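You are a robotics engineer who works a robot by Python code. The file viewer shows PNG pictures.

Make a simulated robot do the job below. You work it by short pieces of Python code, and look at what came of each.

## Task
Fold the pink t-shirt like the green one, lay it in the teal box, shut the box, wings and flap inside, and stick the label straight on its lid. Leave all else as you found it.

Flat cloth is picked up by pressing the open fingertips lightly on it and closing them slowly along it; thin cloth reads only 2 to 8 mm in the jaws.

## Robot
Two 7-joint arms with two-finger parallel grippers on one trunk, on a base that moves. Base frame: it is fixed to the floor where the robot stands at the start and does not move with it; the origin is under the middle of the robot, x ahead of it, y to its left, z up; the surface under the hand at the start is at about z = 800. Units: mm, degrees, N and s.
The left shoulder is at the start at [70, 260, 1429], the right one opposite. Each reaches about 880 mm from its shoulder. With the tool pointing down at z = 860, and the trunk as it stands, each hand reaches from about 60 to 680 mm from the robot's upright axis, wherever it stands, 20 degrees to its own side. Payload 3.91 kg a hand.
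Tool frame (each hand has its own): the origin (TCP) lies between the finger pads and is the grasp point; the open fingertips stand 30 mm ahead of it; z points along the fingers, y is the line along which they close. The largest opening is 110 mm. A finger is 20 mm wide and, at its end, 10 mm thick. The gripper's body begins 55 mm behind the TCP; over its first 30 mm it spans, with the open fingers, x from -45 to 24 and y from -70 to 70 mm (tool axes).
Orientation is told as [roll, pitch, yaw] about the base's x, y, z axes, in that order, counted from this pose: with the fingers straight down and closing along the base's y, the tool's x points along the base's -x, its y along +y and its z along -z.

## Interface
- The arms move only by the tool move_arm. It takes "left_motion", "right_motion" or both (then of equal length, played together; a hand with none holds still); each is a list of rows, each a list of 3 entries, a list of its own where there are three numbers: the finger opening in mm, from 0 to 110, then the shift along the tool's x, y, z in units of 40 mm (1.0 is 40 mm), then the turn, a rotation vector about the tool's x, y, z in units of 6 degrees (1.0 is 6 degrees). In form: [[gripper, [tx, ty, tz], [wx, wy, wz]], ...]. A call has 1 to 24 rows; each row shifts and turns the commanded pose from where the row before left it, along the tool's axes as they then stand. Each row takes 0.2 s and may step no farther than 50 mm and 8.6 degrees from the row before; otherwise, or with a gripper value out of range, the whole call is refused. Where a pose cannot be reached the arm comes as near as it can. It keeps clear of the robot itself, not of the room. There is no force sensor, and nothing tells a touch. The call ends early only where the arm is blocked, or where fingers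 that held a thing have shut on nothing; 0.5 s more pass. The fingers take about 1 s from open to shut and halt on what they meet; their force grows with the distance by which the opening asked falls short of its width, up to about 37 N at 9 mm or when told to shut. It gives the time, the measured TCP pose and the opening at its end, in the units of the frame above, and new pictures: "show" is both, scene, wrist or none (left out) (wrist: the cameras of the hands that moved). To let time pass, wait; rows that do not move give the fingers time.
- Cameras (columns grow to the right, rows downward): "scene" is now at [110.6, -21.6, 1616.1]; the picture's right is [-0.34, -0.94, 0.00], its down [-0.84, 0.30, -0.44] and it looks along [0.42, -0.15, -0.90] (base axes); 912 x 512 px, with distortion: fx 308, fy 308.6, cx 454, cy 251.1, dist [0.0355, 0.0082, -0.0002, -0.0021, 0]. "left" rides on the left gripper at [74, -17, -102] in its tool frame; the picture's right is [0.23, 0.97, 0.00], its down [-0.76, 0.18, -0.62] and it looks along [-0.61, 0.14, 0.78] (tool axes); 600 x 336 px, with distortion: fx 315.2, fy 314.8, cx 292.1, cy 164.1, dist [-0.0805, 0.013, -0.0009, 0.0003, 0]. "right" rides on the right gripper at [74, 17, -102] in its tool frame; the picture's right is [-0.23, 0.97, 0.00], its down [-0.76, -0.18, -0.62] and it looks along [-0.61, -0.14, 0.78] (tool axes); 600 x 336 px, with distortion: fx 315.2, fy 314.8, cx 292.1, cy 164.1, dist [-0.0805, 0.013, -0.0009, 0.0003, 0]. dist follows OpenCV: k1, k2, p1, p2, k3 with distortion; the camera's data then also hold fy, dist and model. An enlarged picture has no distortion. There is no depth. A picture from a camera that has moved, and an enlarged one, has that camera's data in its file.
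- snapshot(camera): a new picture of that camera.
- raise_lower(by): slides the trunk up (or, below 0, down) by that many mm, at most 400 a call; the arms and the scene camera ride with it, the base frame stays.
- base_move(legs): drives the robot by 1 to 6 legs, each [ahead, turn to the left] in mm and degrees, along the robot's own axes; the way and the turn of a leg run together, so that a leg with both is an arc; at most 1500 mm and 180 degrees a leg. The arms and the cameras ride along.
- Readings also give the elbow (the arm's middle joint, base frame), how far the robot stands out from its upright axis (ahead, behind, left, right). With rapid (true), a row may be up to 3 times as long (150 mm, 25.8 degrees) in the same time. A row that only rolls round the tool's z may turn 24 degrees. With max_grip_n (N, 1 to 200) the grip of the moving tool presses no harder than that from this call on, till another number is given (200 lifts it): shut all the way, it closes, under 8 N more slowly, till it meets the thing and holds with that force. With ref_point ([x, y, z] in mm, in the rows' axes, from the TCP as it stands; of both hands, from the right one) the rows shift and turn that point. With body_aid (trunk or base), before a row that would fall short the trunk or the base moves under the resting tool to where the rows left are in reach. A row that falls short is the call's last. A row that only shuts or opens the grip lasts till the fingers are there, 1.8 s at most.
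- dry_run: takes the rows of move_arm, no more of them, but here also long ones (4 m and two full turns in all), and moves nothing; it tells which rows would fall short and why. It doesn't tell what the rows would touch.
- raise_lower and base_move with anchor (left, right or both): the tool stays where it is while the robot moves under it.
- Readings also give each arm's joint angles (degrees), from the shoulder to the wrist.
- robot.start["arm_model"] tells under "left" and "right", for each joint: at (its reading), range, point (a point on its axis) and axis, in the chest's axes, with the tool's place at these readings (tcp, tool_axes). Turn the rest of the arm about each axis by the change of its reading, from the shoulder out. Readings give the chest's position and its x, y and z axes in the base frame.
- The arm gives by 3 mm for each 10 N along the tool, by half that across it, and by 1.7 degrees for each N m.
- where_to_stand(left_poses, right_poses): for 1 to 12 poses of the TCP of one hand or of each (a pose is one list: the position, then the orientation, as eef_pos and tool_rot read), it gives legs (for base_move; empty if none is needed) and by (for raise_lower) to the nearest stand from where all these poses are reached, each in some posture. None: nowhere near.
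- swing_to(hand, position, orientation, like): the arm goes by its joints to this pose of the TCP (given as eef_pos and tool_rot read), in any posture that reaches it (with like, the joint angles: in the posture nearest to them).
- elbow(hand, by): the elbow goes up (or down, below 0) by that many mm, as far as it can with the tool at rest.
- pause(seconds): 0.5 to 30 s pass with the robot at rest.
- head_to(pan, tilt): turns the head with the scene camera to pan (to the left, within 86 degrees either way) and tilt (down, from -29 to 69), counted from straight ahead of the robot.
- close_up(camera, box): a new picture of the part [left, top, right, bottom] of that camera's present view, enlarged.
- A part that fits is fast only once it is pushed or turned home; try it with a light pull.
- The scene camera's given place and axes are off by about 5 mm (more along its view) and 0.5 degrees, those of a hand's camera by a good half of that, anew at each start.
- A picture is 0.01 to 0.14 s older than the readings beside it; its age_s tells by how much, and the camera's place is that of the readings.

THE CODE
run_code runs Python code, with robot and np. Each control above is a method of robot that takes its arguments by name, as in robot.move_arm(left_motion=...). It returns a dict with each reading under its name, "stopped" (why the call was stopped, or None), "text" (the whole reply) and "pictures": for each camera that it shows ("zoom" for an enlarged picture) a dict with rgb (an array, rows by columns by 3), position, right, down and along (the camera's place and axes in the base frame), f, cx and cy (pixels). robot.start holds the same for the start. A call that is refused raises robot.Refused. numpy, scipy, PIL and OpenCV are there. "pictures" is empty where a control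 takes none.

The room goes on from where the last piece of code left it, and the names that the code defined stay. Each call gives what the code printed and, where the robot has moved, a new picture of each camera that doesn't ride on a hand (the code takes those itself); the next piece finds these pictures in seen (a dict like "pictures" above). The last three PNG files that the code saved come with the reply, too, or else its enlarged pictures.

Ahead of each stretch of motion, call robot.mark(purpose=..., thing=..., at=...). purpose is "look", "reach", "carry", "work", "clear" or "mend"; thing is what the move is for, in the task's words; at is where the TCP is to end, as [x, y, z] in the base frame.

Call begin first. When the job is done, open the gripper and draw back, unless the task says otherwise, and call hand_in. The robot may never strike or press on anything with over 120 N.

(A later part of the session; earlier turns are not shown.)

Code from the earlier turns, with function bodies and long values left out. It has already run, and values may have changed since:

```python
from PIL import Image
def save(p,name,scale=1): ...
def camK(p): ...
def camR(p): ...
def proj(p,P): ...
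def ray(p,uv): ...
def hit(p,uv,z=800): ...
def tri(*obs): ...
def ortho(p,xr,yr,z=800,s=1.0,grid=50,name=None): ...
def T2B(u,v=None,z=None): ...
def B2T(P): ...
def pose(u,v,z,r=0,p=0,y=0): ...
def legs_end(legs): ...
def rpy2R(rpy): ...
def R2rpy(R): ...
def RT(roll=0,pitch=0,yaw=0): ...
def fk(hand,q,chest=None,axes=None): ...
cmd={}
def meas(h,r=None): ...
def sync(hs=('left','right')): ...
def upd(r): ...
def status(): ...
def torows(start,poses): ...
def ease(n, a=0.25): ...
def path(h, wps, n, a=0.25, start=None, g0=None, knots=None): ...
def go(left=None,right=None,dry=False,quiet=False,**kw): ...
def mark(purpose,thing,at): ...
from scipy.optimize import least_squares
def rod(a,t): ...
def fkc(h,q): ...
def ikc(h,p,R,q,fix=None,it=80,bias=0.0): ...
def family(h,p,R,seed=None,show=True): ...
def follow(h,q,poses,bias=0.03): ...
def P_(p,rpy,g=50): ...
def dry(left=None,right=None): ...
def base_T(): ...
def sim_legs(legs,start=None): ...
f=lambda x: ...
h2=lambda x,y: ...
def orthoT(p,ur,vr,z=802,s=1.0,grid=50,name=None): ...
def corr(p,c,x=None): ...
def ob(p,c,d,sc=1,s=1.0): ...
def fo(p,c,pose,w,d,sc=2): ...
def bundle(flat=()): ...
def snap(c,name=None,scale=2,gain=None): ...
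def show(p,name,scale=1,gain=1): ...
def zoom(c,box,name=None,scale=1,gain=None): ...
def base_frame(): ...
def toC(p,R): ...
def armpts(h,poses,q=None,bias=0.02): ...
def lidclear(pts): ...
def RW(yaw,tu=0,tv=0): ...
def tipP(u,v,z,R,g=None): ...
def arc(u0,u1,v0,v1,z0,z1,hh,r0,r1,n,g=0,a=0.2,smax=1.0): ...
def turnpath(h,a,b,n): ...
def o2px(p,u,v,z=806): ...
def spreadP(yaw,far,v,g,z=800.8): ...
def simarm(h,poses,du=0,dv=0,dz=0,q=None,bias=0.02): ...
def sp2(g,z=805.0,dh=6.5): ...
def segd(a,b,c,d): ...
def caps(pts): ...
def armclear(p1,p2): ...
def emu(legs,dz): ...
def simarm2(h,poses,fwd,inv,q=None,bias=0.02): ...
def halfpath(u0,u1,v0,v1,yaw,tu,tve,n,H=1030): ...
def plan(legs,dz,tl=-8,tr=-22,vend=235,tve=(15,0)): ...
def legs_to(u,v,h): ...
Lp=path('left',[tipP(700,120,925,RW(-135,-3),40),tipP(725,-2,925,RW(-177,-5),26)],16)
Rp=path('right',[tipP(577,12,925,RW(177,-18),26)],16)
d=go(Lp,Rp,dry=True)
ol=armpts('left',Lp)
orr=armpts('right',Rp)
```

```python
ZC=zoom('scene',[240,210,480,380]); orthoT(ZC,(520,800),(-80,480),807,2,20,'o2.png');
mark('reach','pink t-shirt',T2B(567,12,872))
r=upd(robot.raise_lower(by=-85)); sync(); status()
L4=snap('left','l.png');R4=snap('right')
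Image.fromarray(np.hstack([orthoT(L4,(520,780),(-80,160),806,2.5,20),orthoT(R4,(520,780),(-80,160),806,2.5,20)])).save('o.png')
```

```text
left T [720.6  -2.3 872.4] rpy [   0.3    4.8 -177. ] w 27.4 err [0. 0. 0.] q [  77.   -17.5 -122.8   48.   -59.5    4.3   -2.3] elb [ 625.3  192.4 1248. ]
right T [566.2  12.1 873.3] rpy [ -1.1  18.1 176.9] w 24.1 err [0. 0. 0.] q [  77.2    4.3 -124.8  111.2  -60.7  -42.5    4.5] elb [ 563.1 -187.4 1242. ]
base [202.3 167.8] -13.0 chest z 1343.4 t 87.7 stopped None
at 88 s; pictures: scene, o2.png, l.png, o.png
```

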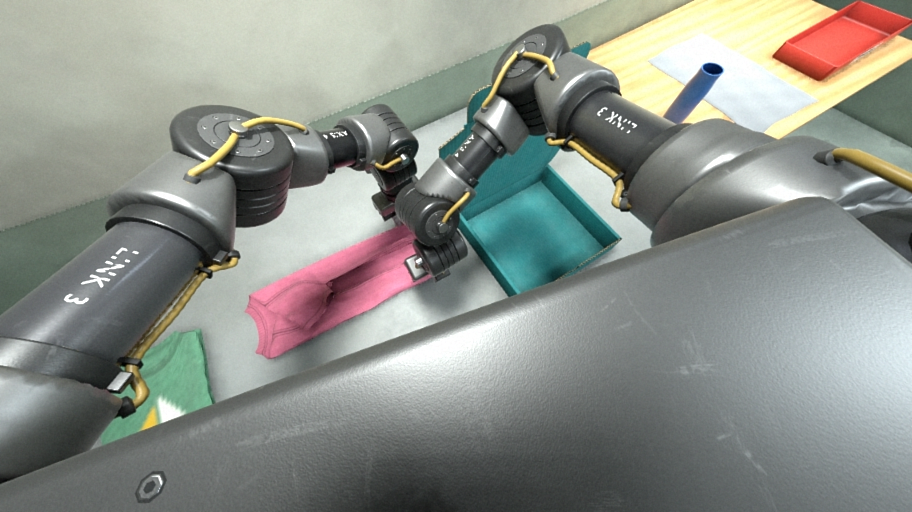

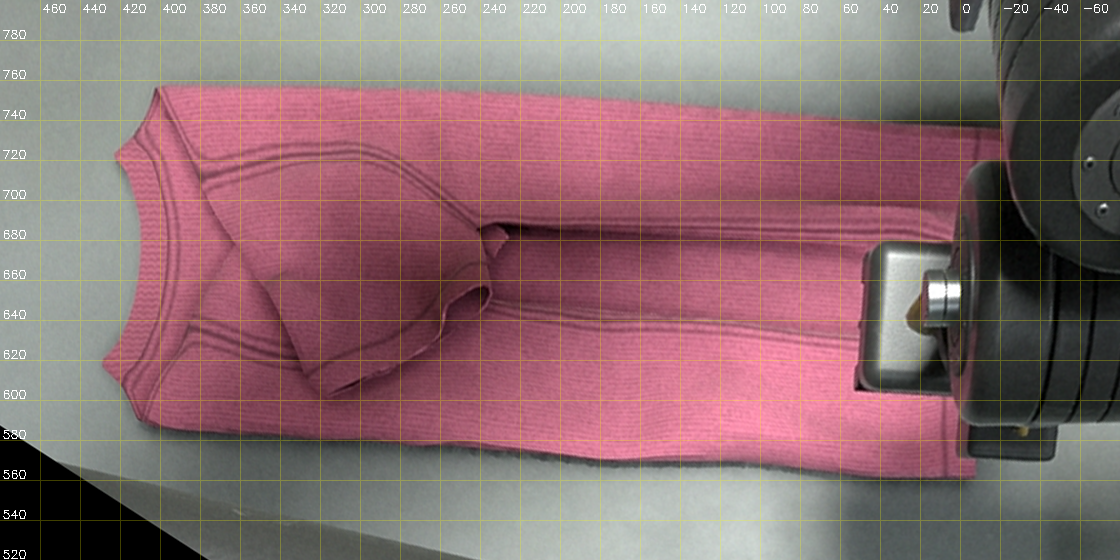

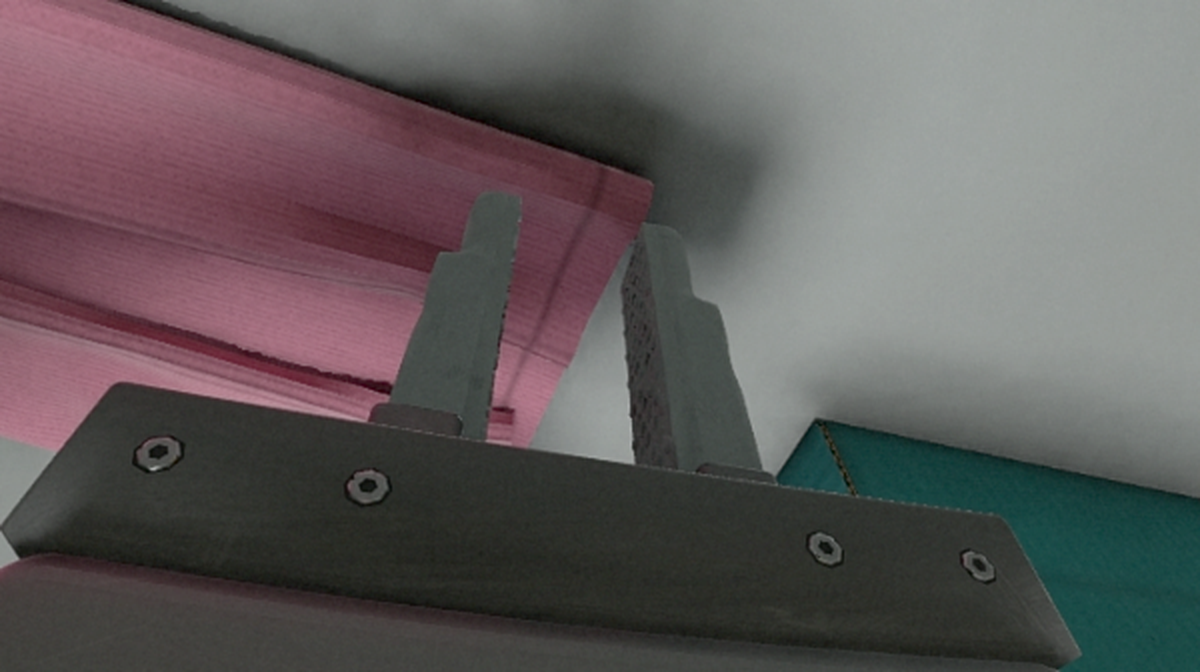

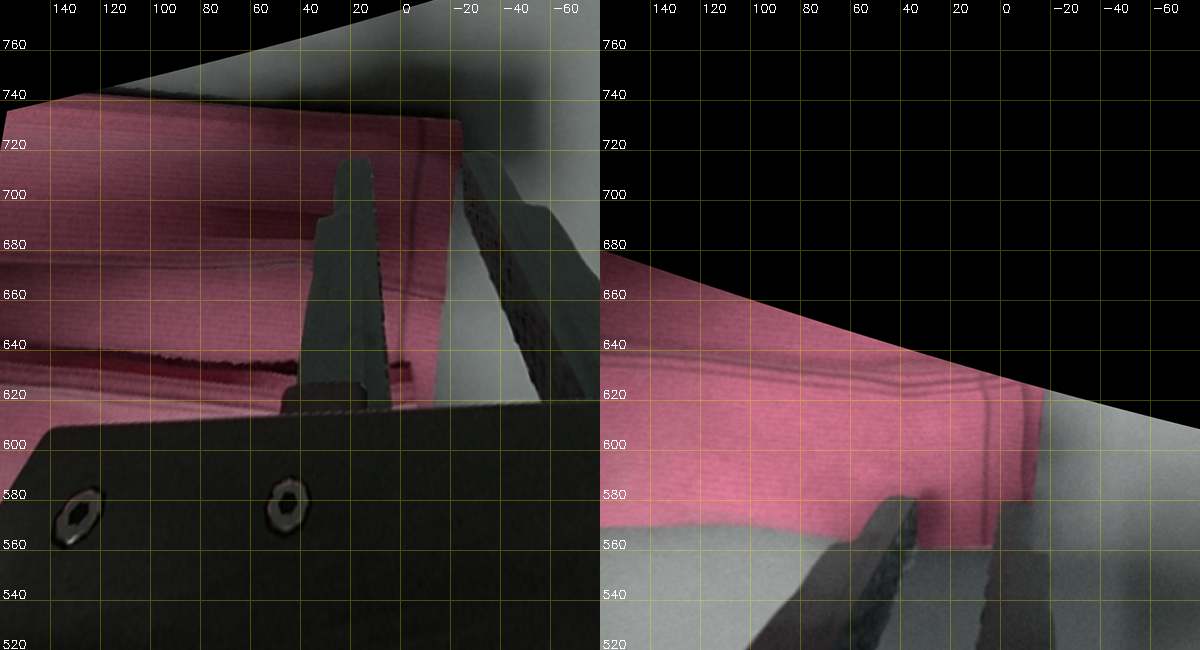

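```python
RL=RW(-182,-5);RR=RW(177,-18)
Lp=path('left',[tipP(722,0,815,RL,29),tipP(722,0,801.5,RL,29)],7,knots=[.6,1]); Rp=path('right',[tipP(579,15,815,RR,29),tipP(579,15,801.2,RR,29)],7,knots=[.6,1])
Lp+=[Lp[-1]];Rp+=[Rp[-1]]
Lp+=path('left',[tipP(722,8,801.5,RL,0)],8,a=0,start=Lp[-1][:2],g0=29); Rp+=path('right',[tipP(579,23,801.2,RR,0)],8,a=0,start=Rp[-1][:2],g0=29)
d=go(Lp,Rp,dry=True);print([lidclear(p) for q,e,p in armpts('right',Rp)],[lidclear(p) for q,e,p in armpts('left',Lp)])
if 'every row' in d['text']:
    mark('reach','pink t-shirt',Lp[-1][0]); go(Lp+[Lp[-1]],Rp+[Rp[-1]])
    L3=snap('left','l.png');R3=snap('right','r.png')
```

```text
DRY {'left': (np.float64(8.1), np.float64(1.4)), 'right': (np.float64(8.1), np.float64(0.1))} every row is in reach
[37, 38, 40, 43, 47, 51, 55, 57, 58, 60, 60, 61, 62, 63, 63, 64] [36, 36, 36, 37, 37, 37, 38, 39, 41, 43, 44, 44, 45, 46, 47, 48]
left T [719.7   7.2 834.9] rpy [  0.    5.3 177.8] w 4.1 err [ 0.3 -0.8  2.6] q [  71.3  -17.3 -121.8   42.1  -58.2    0.9  -12.9] elb [ 615.3  196.5 1215. ]
right T [570.1  22.5 835.2] rpy [ -0.3  18.2 177.1] w 3.7 err [ 0.4 -0.5  2.3] q [  72.4    2.8 -126.   103.4  -56.4  -43.4   -1.9] elb [ 554.9 -176.8 1212. ]
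base [202.3 167.8] -13.0 chest z 1343.8 t 91.7 stopped None
at 92 s; pictures: scene, l.png, r.png
```

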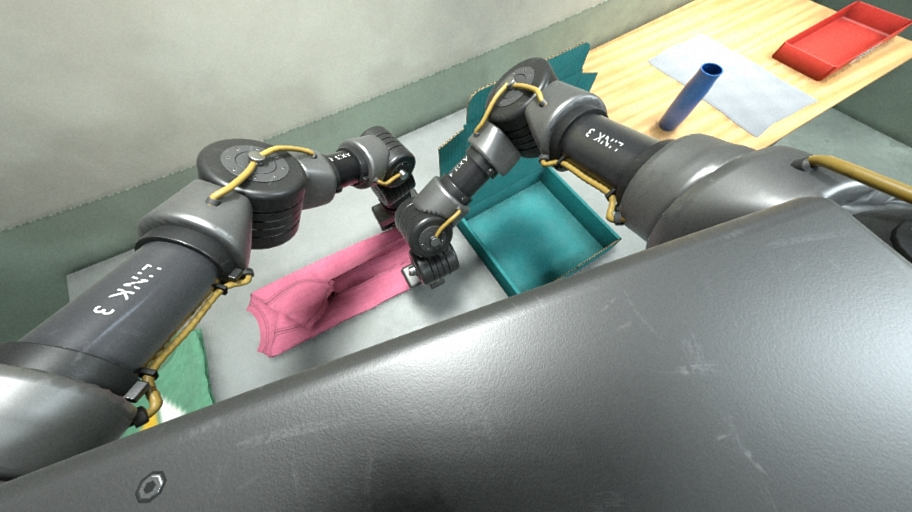

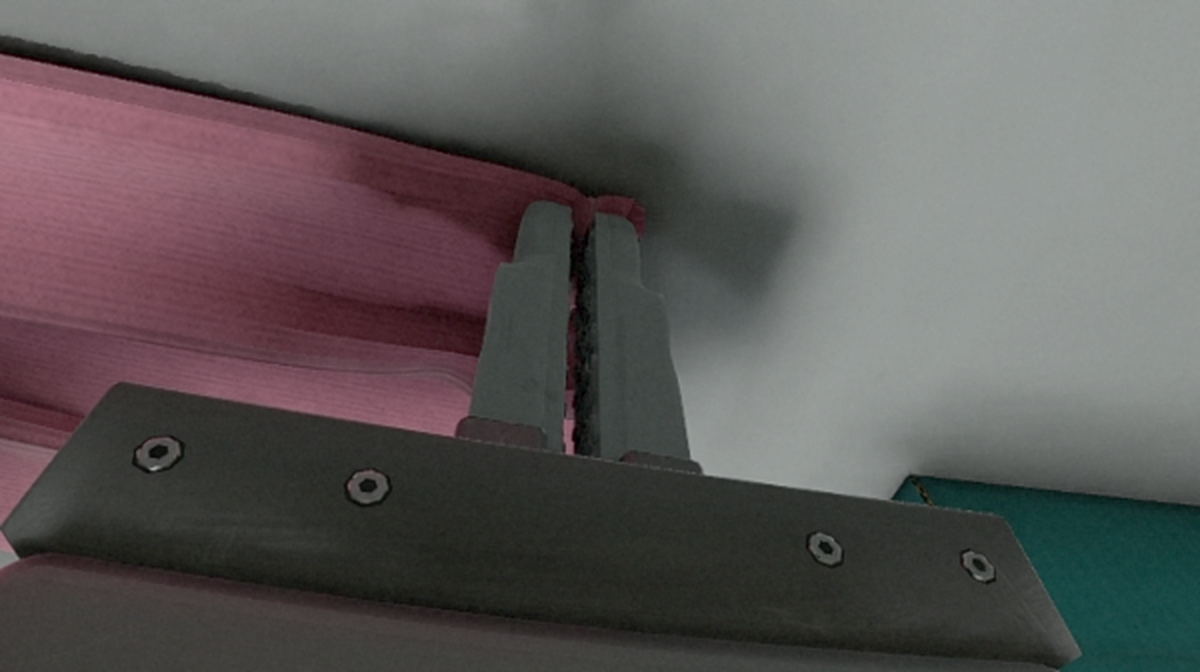

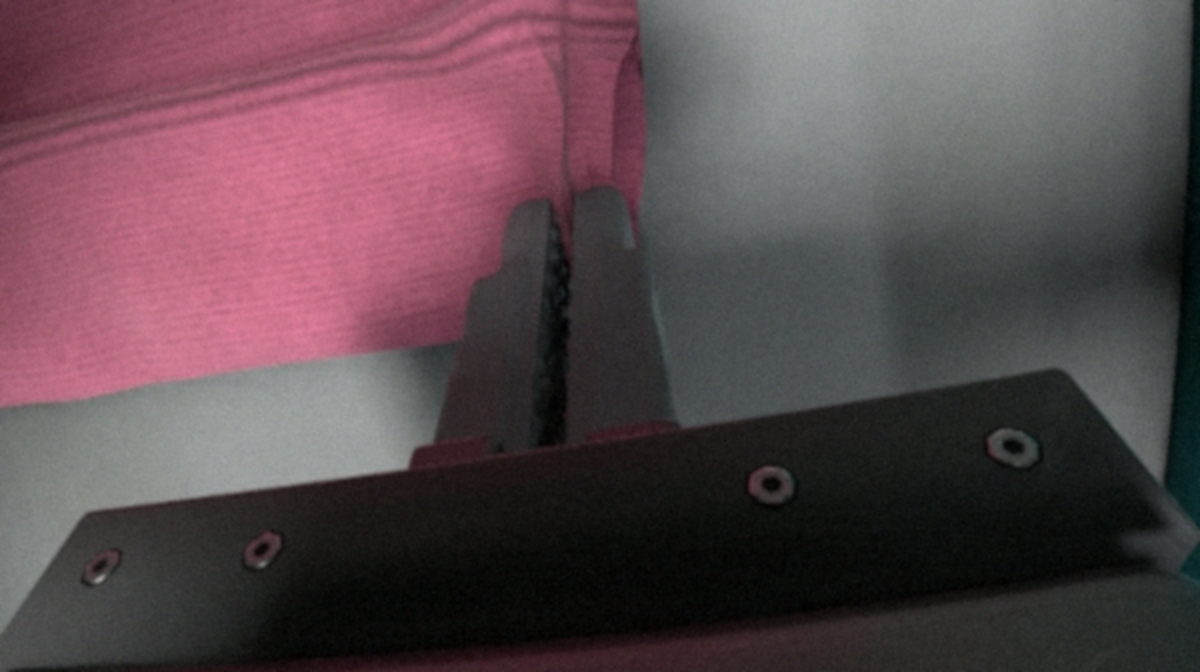

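```python
Lp=path('left',[tipP(724,20,880,RL,0),tipP(726,38,1015,RL,0)],14); Rp=path('right',[tipP(580,33,880,RR,0),tipP(581,49,1015,RR,0)],14)
d=go(Lp,Rp,dry=True);print([lidclear(p) for q,e,p in armpts('right',Rp)],[lidclear(p) for q,e,p in armpts('left',Lp)])
if 'every row' in d['text']:
    mark('work','pink t-shirt',Lp[-1][0]); go(Lp,Rp)
    L3=snap('left','l.png');R3=snap('right')
    ZC=zoom('scene',[240,210,480,380],'z.png'); orthoT(ZC,(520,800),(-80,480),807,2,20,'o.png');
```

```text
DRY {'left': (np.float64(18.8), np.float64(0.0)), 'right': (np.float64(18.8), np.float64(0.0))} every row is in reach
[39, 39, 37, 36, 37, 41, 50, 62, 77, 94, 113, 123, 126, 127] [46, 49, 53, 55, 58, 61, 64, 71, 74, 77, 80, 84, 87, 89]
left T [ 723.6   38.5 1045.1] rpy [ -0.2   5.2 177.8] w 4.1 err [ 0.2  0.5 -0.7] q [  97.9   -4.9 -112.    79.4  -69.8    6.6    5.9] elb [ 673.8  260.3 1385. ]
right T [ 571.9   49.8 1045.8] rpy [ -0.7  18.  177. ] w 3.7 err [ 0.2  0.8 -0.9] q [ 103.5   -4.5 -115.9  127.5  -68.6  -21.    29.2] elb [ 578.  -129.3 1420. ]
base [202.3 167.8] -13.0 chest z 1345.1 t 95.0 stopped None
at 95 s; pictures: scene, l.png, z.png, o.png
```

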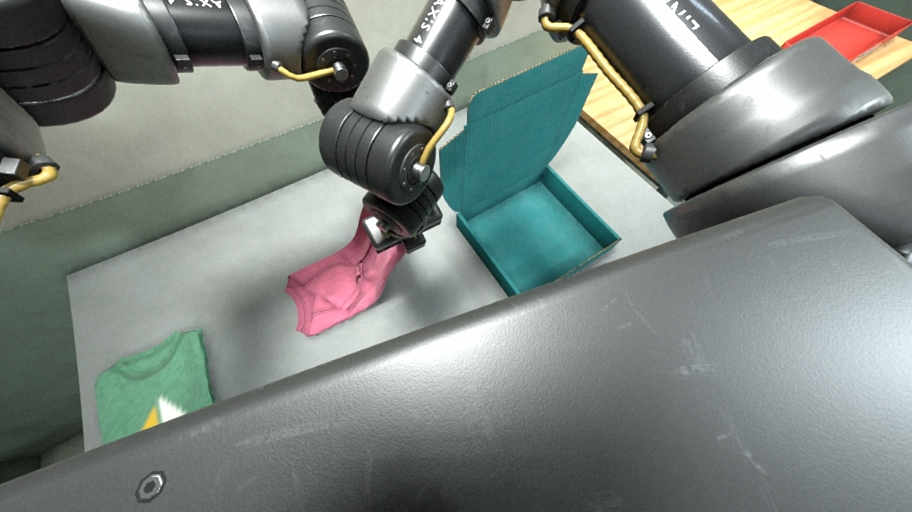

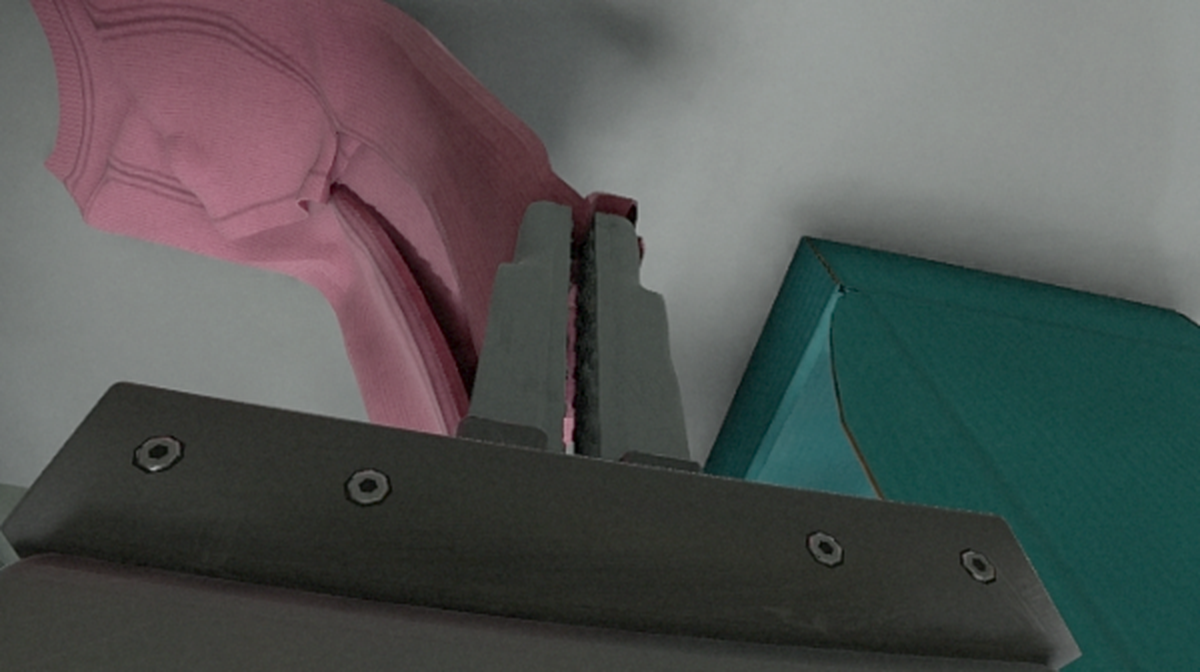

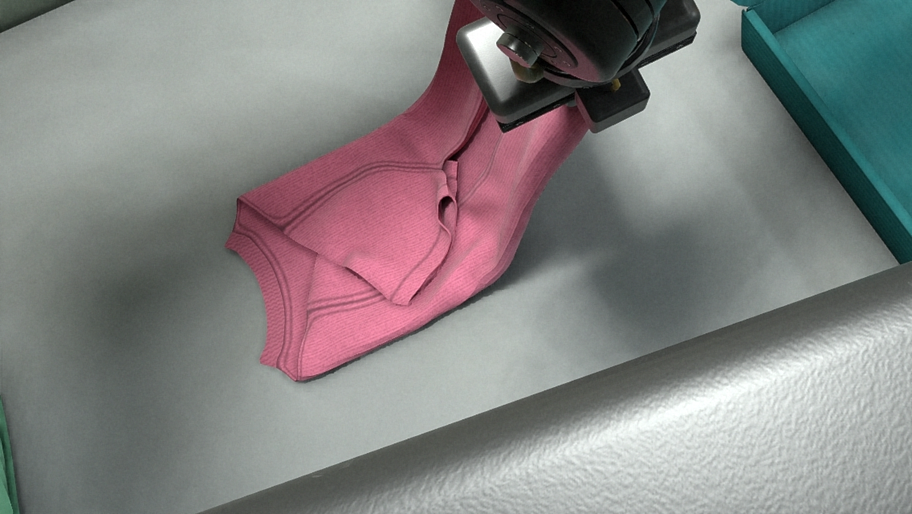

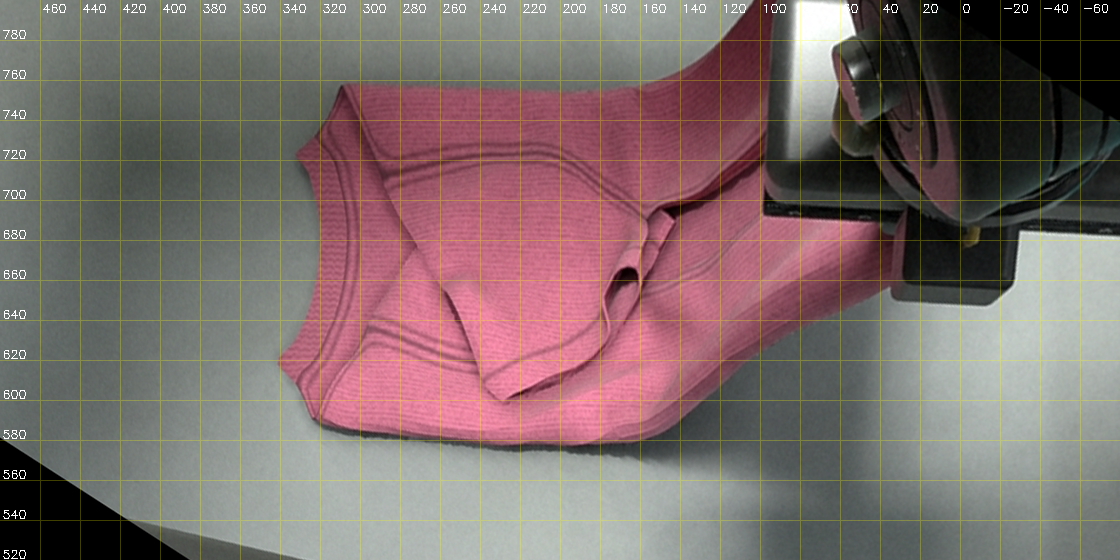

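```python
fwd,inv,st=emu([[0,14]],0)
def laydown(sl,sr):
    Lp=path('left',[tipP(743,215,915,RW(-182,-5,8),0),tipP(746,271,826,RW(-183,-5,15),0)],13,start=sl,g0=0)
    Rp=path('right',[tipP(599,222,915,RW(177,-18,0),0),tipP(603,285,826,RW(177,-18,0),0)],13,start=sr,g0=0)
    return Lp,Rp
Lp,Rp=laydown(fwd(cmd['left']),fwd(cmd['right']))
Lf=[tipP(748,315,826,RW(-183,-5,8),16)];Rf=[tipP(605,328,826,RW(177,-18,-6),16)]
ol=simarm2('left',Lp+Lf,fwd,inv);orr=simarm2('right',Rp+Rf,fwd,inv)
print([lidclear(p) for q,e,p in orr],[armclear(a[2],b[2]) for a,b in zip(ol,orr)])
d=dry([inv(P) for P in Lp+Lf],[inv(P) for P in Rp+Rf])
if 'every row' in d['text']:
    mark('work','pink t-shirt',Lp[-1][0])
    upd(robot.base_move(legs=[[0,14]])); sync()
    Lp,Rp=laydown(cmd['left'],cmd['right']); go(Lp,Rp)
    L3=snap('left','l.png');R3=snap('right','r.png')
    ZC=zoom('scene',[260,200,500,380]); orthoT(ZC,(520,800),(40,400),815,3,20,'o.png');
```

```text
[174, 171, 167, 164, 161, 159, 158, 156, 156, 156, 148, 141, 138, 136] [64, 66, 68, 71, 71, 71, 71, 71, 71, 71, 71, 71, 71, 71]
every row is in reach
left T [743.1 279.7 857.8] rpy [ 14.9   5.9 177.2] w 4.1 err [-0.4  0.9  0.4] q [  77.9   16.3 -121.1   79.2  -38.3   -3.   -30.8] elb [ 624.   512.5 1253. ]
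right T [594.1 285.5 858.1] rpy [ -1.   17.9 177.1] w 3.7 err [0.4 0.5 0.4] q [  69.2  -22.7 -118.    74.7  -69.6  -31.1   13.9] elb [ 580.2   82.3 1213. ]
base [198.6 169.8] 0.2 chest z 1346.0 t 100.4 stopped None
at 100 s; pictures: scene, l.png, r.png, o.png
```

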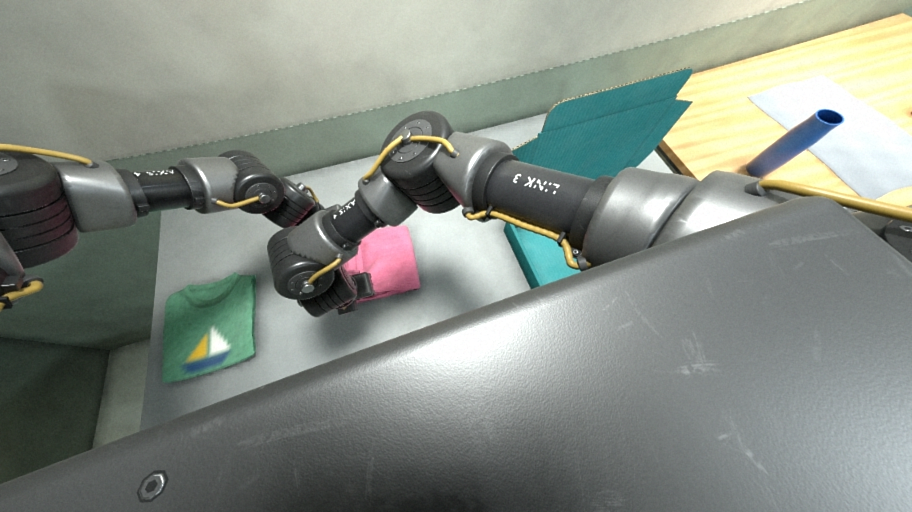

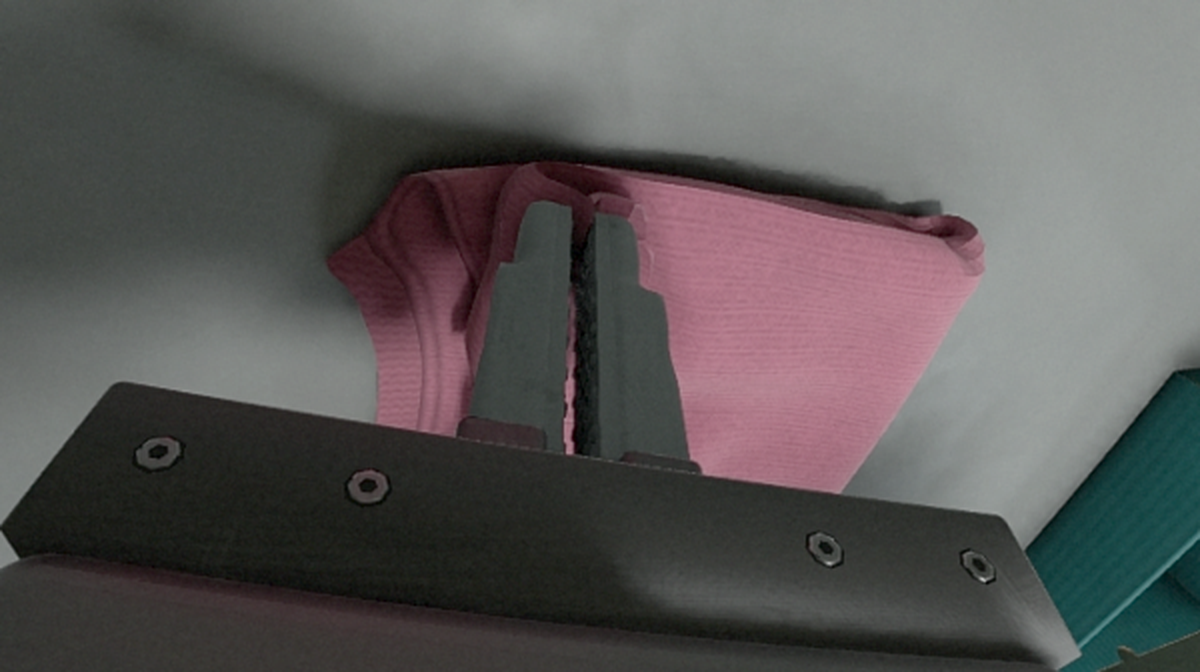

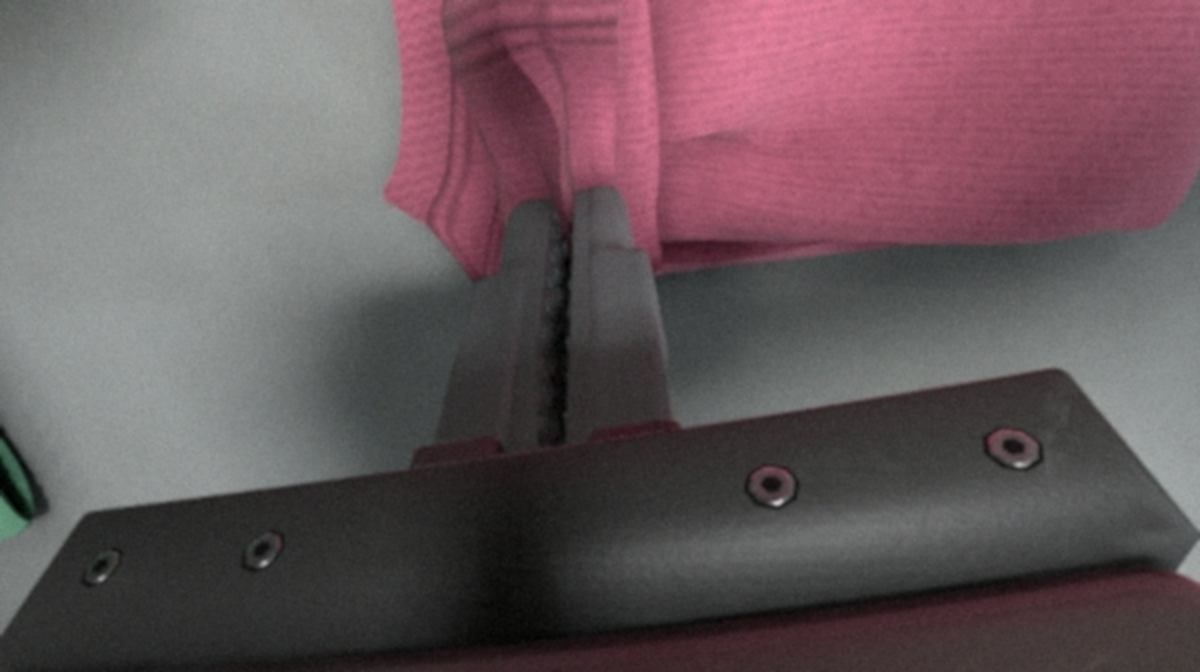

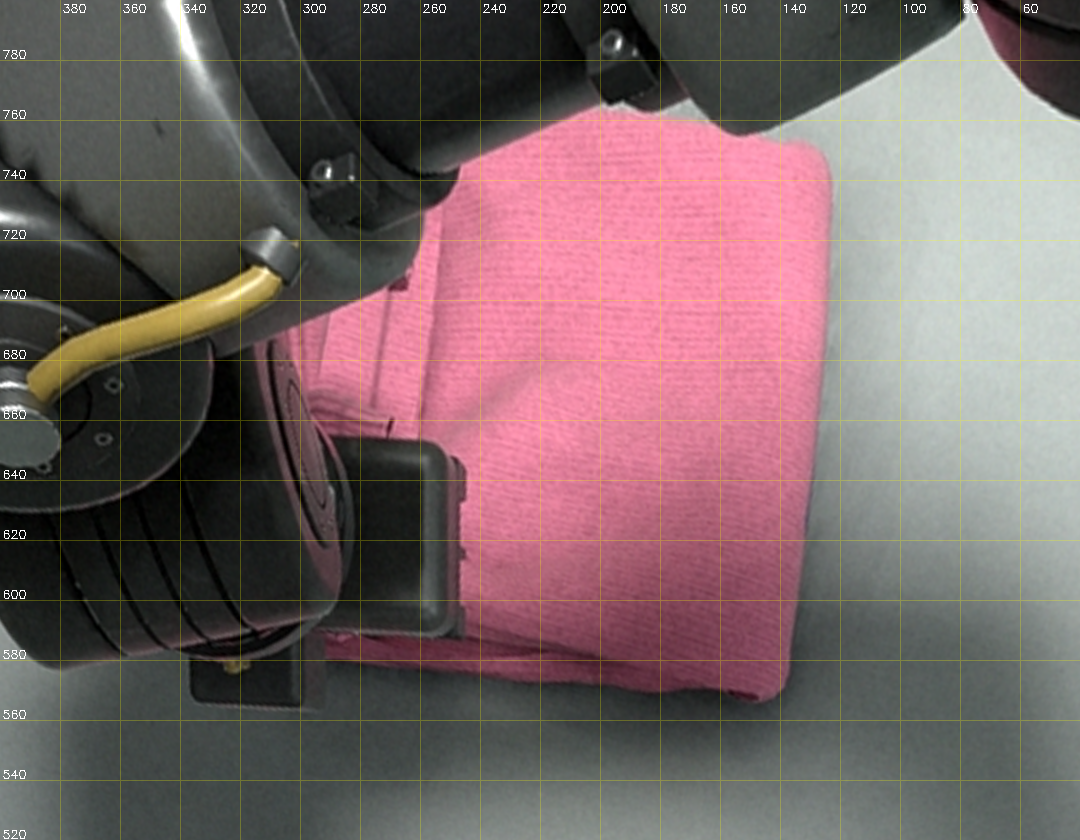

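```python
for n,p,uv,z in [('collarF',L3,(328,262),803),('shF',L3,(410,176),808),('foldF',L3,(985,262),818),('foldF bottom',L3,(940,215),803),('hemloop',L3,(468,360),822),('collarN',R3,(385,197),803),('shN',R3,(478,280),806),('foldN',R3,(1165,225),815),('hem edge',R3,(657,130),828)]:
    print(n,B2T(hit(p,h2(*uv),z)))
Z5=zoom('left',[150,60,510,220],'zl.png',2,2)
```

```text
collarF [726.5 331.7 803. ]
shF [753.7 310.7 808. ]
foldF [737.  114.6 818. ]
foldF bottom [747.6 128.8 803. ]
hemloop [706.1 295.3 822. ]
collarN [621.5 336.9 803. ]
shN [592.6 317.4 806. ]
foldN [568.3 140.  815. ]
hem edge [621.3 259.5 828. ]
at 100 s; pictures: zl.png
```

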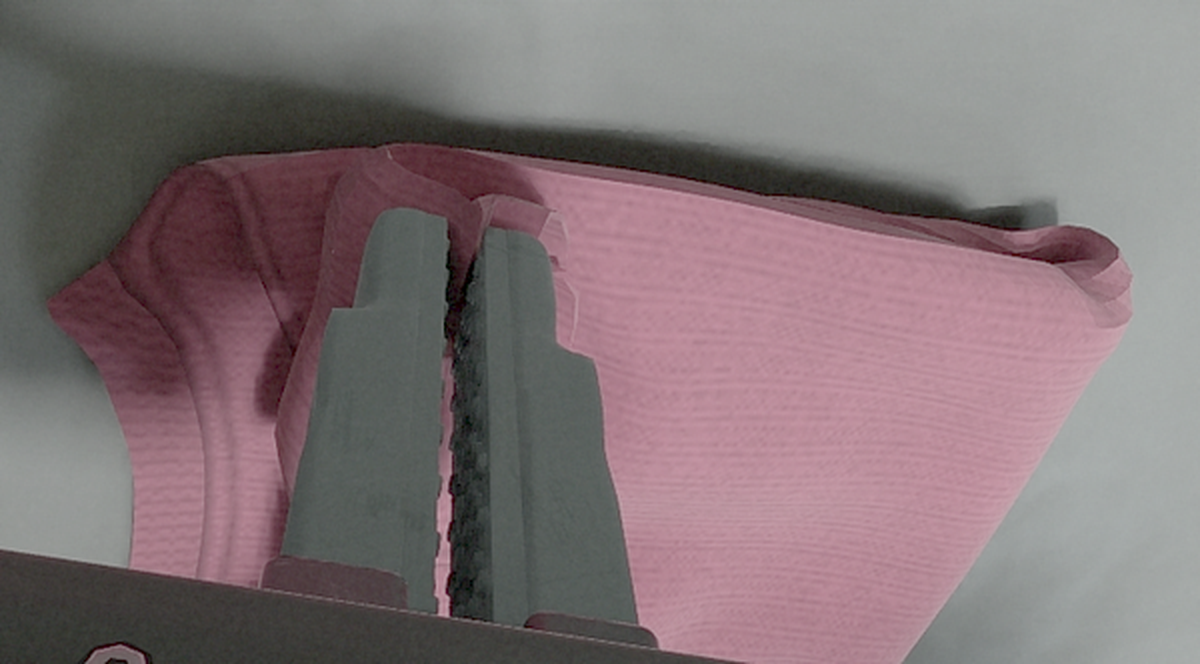

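```python
RL=RW(-183,-5,15);RR=RW(177,-18,0)
Lp=path('left',[tipP(745,250,858,RL,0),tipP(744,236,850,RL,0),tipP(745,248,826,RL,0)],9); Rp=path('right',[tipP(601,264,858,RR,0),tipP(599,250,850,RR,0),tipP(599,262,826,RR,0)],9)
Lp+=path('left',[tipP(745,256,825,RL,16),tipP(746,302,822,RW(-183,-5,5),18),tipP(746,304,870,RW(-183,-5,0),24)],13,knots=[.25,.7,1],a=.1,start=Lp[-1][:2],g0=0)
Rp+=path('right',[tipP(599,270,825,RR,16),tipP(603,316,822,RW(177,-18,-5),18),tipP(603,312,870,RW(177,-18,-5),24)],13,knots=[.25,.7,1],a=.1,start=Rp[-1][:2],g0=0)
d=go(Lp,Rp,dry=True)
if 'every row' in d['text']:
    mark('work','pink t-shirt',Lp[-1][0]); go(Lp,Rp)
    L3=snap('left','l.png');R3=snap('right','r.png')
    ZC=zoom('scene',[260,200,500,380]); orthoT(ZC,(520,800),(40,400),815,3,20,'o.png');
```

```text
DRY {'left': (np.float64(17.6), np.float64(1.8)), 'right': (np.float64(18.2), np.float64(0.9))} every row is in reach
left T [743.5 305.  901.1] rpy [  0.    5.1 177.1] w 22.9 err [0.1 1.  0.3] q [  85.5   11.5 -123.    83.   -54.    -5.2  -20.9] elb [ 638.4  481.7 1299. ]
right T [594.1 310.2 904. ] rpy [ -5.9  17.6 176.9] w 23.3 err [0.4 0.8 0.8] q [  69.1  -20.2 -106.1   79.3  -75.9  -36.2   12.3] elb [ 587.8   69.6 1214. ]
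base [198.6 169.8] 0.2 chest z 1344.9 t 105.2 stopped None
at 105 s; pictures: scene, l.png, r.png, o.png
```

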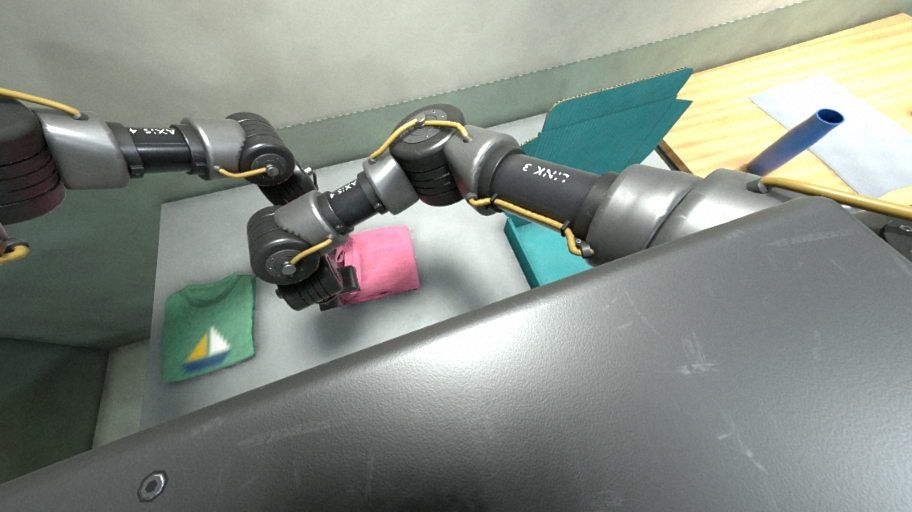

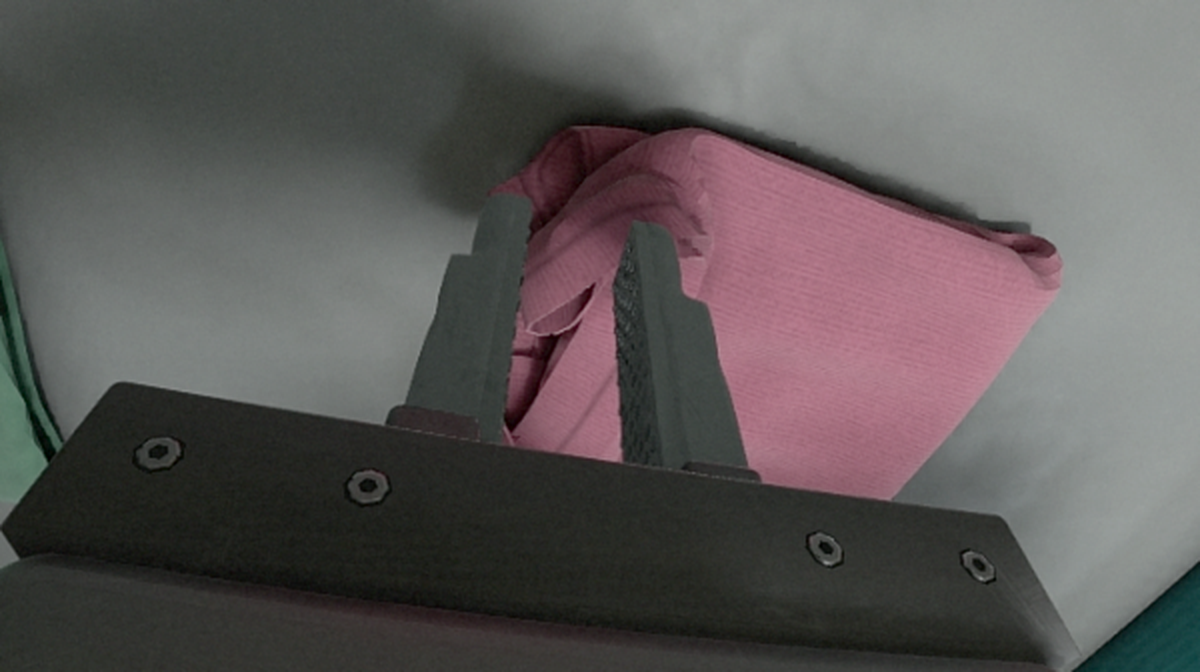

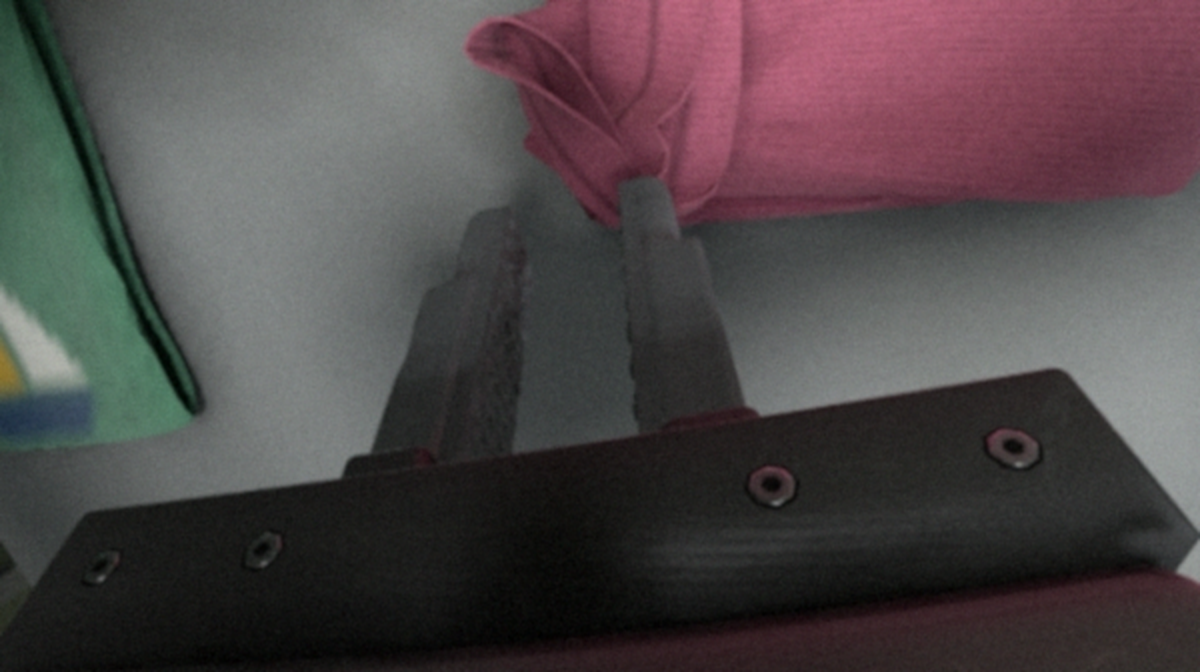

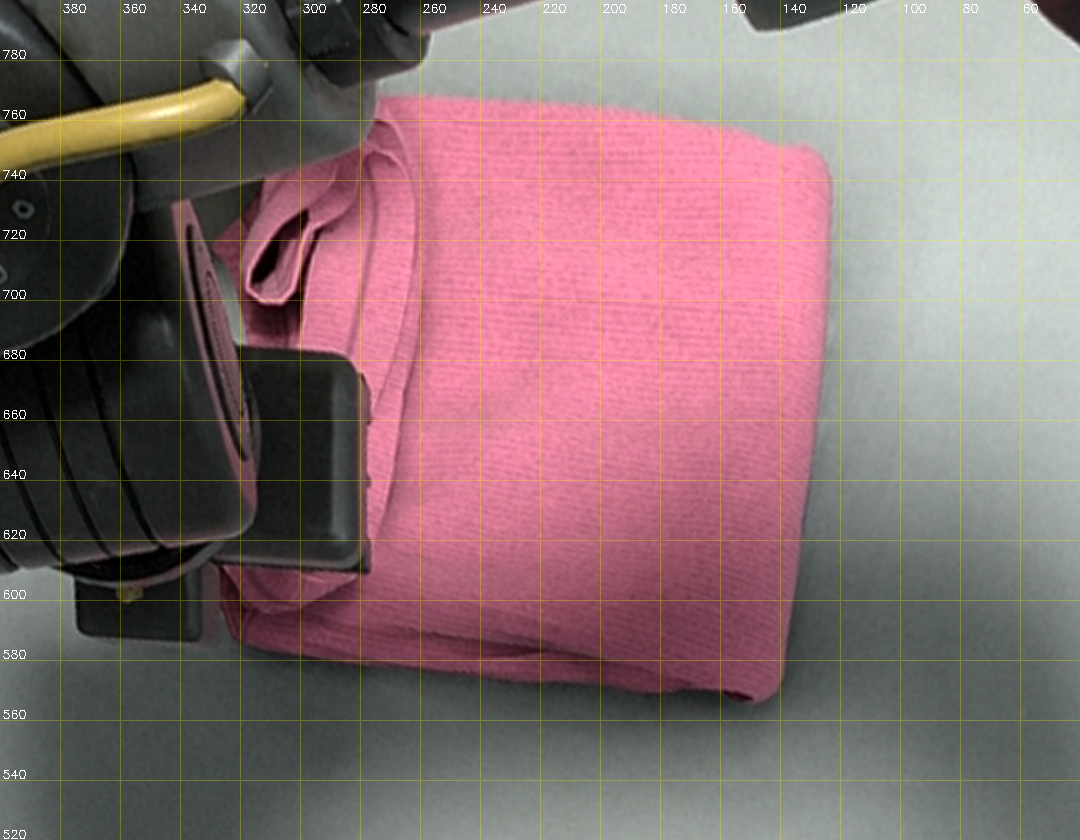

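```python
def sp3(g,z=812.0,dh=7,u=682,vp=224):
    tv=-np.degrees(np.arctan(dh/(g+8)))
    return tipP(u,vp+g/2,z,RW(-183,-3,tv),g)
Lp=path('left',[tipP(720,255,872,RW(-183,-4,-5),24),sp3(24,845),sp3(24)],10,knots=[.4,.7,1])
Lp+=[Lp[-1]]+[sp3(g) for g in np.linspace(24,110,10)[1:]]
Lp+=[Lp[-1]]+path('left',[tipP(684,279,872,RW(-183,-4,0),108)],3,start=Lp[-1][:2],g0=110)
Rp=path('right',[tipP(586,142,870,RW(176,-18,0),40)],9)
d=go(Lp,Rp,dry=True); ol=armpts('left',Lp);orr=armpts('right',Rp+[Rp[-1]]*15); print([armclear(a[2],b[2]) for a,b in zip(ol,orr)],[lidclear(p) for q,e,p in orr][:10])
if 'every row' in d['text']:
    mark('work','pink t-shirt',Lp[-1][0]); go(Lp,Rp)
    L3=snap('left','l.png');R3=snap('right','r.png')
    ZC=zoom('scene',[260,200,500,380]); orthoT(ZC,(520,800),(40,400),815,3,20,'o.png');
```

```text
DRY {'left': (np.float64(25.0), np.float64(3.0)), 'right': (np.float64(22.8), np.float64(0.7))} every row is in reach
[62, 61, 58, 53, 40, 26, 29, 35, 38, 37, 37, 43, 49, 53, 58, 62, 67, 71, 75, 79, 79, 82, 81, 80] [121, 111, 100, 92, 84, 72, 61, 53, 52, 55]
left T [681.2 280.1 902.8] rpy [ -0.1   3.9 176.8] w 109.9 err [-0.7  1.1 -0. ] q [  83.4   11.6 -118.9   94.5  -59.6  -12.6  -11.5] elb [ 637.6  480.5 1287. ]
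right T [577.1 142.8 902.7] rpy [ -1.4  17.8 175.9] w 40.3 err [0.3 0.8 0.5] q [  80.3   -7.1 -123.3  110.7  -72.2  -35.8   34.6] elb [ 633.9  -17.  1266. ]
base [198.6 169.8] 0.2 chest z 1345.2 t 110.4 stopped None
at 110 s; pictures: scene, l.png, r.png, o.png
```

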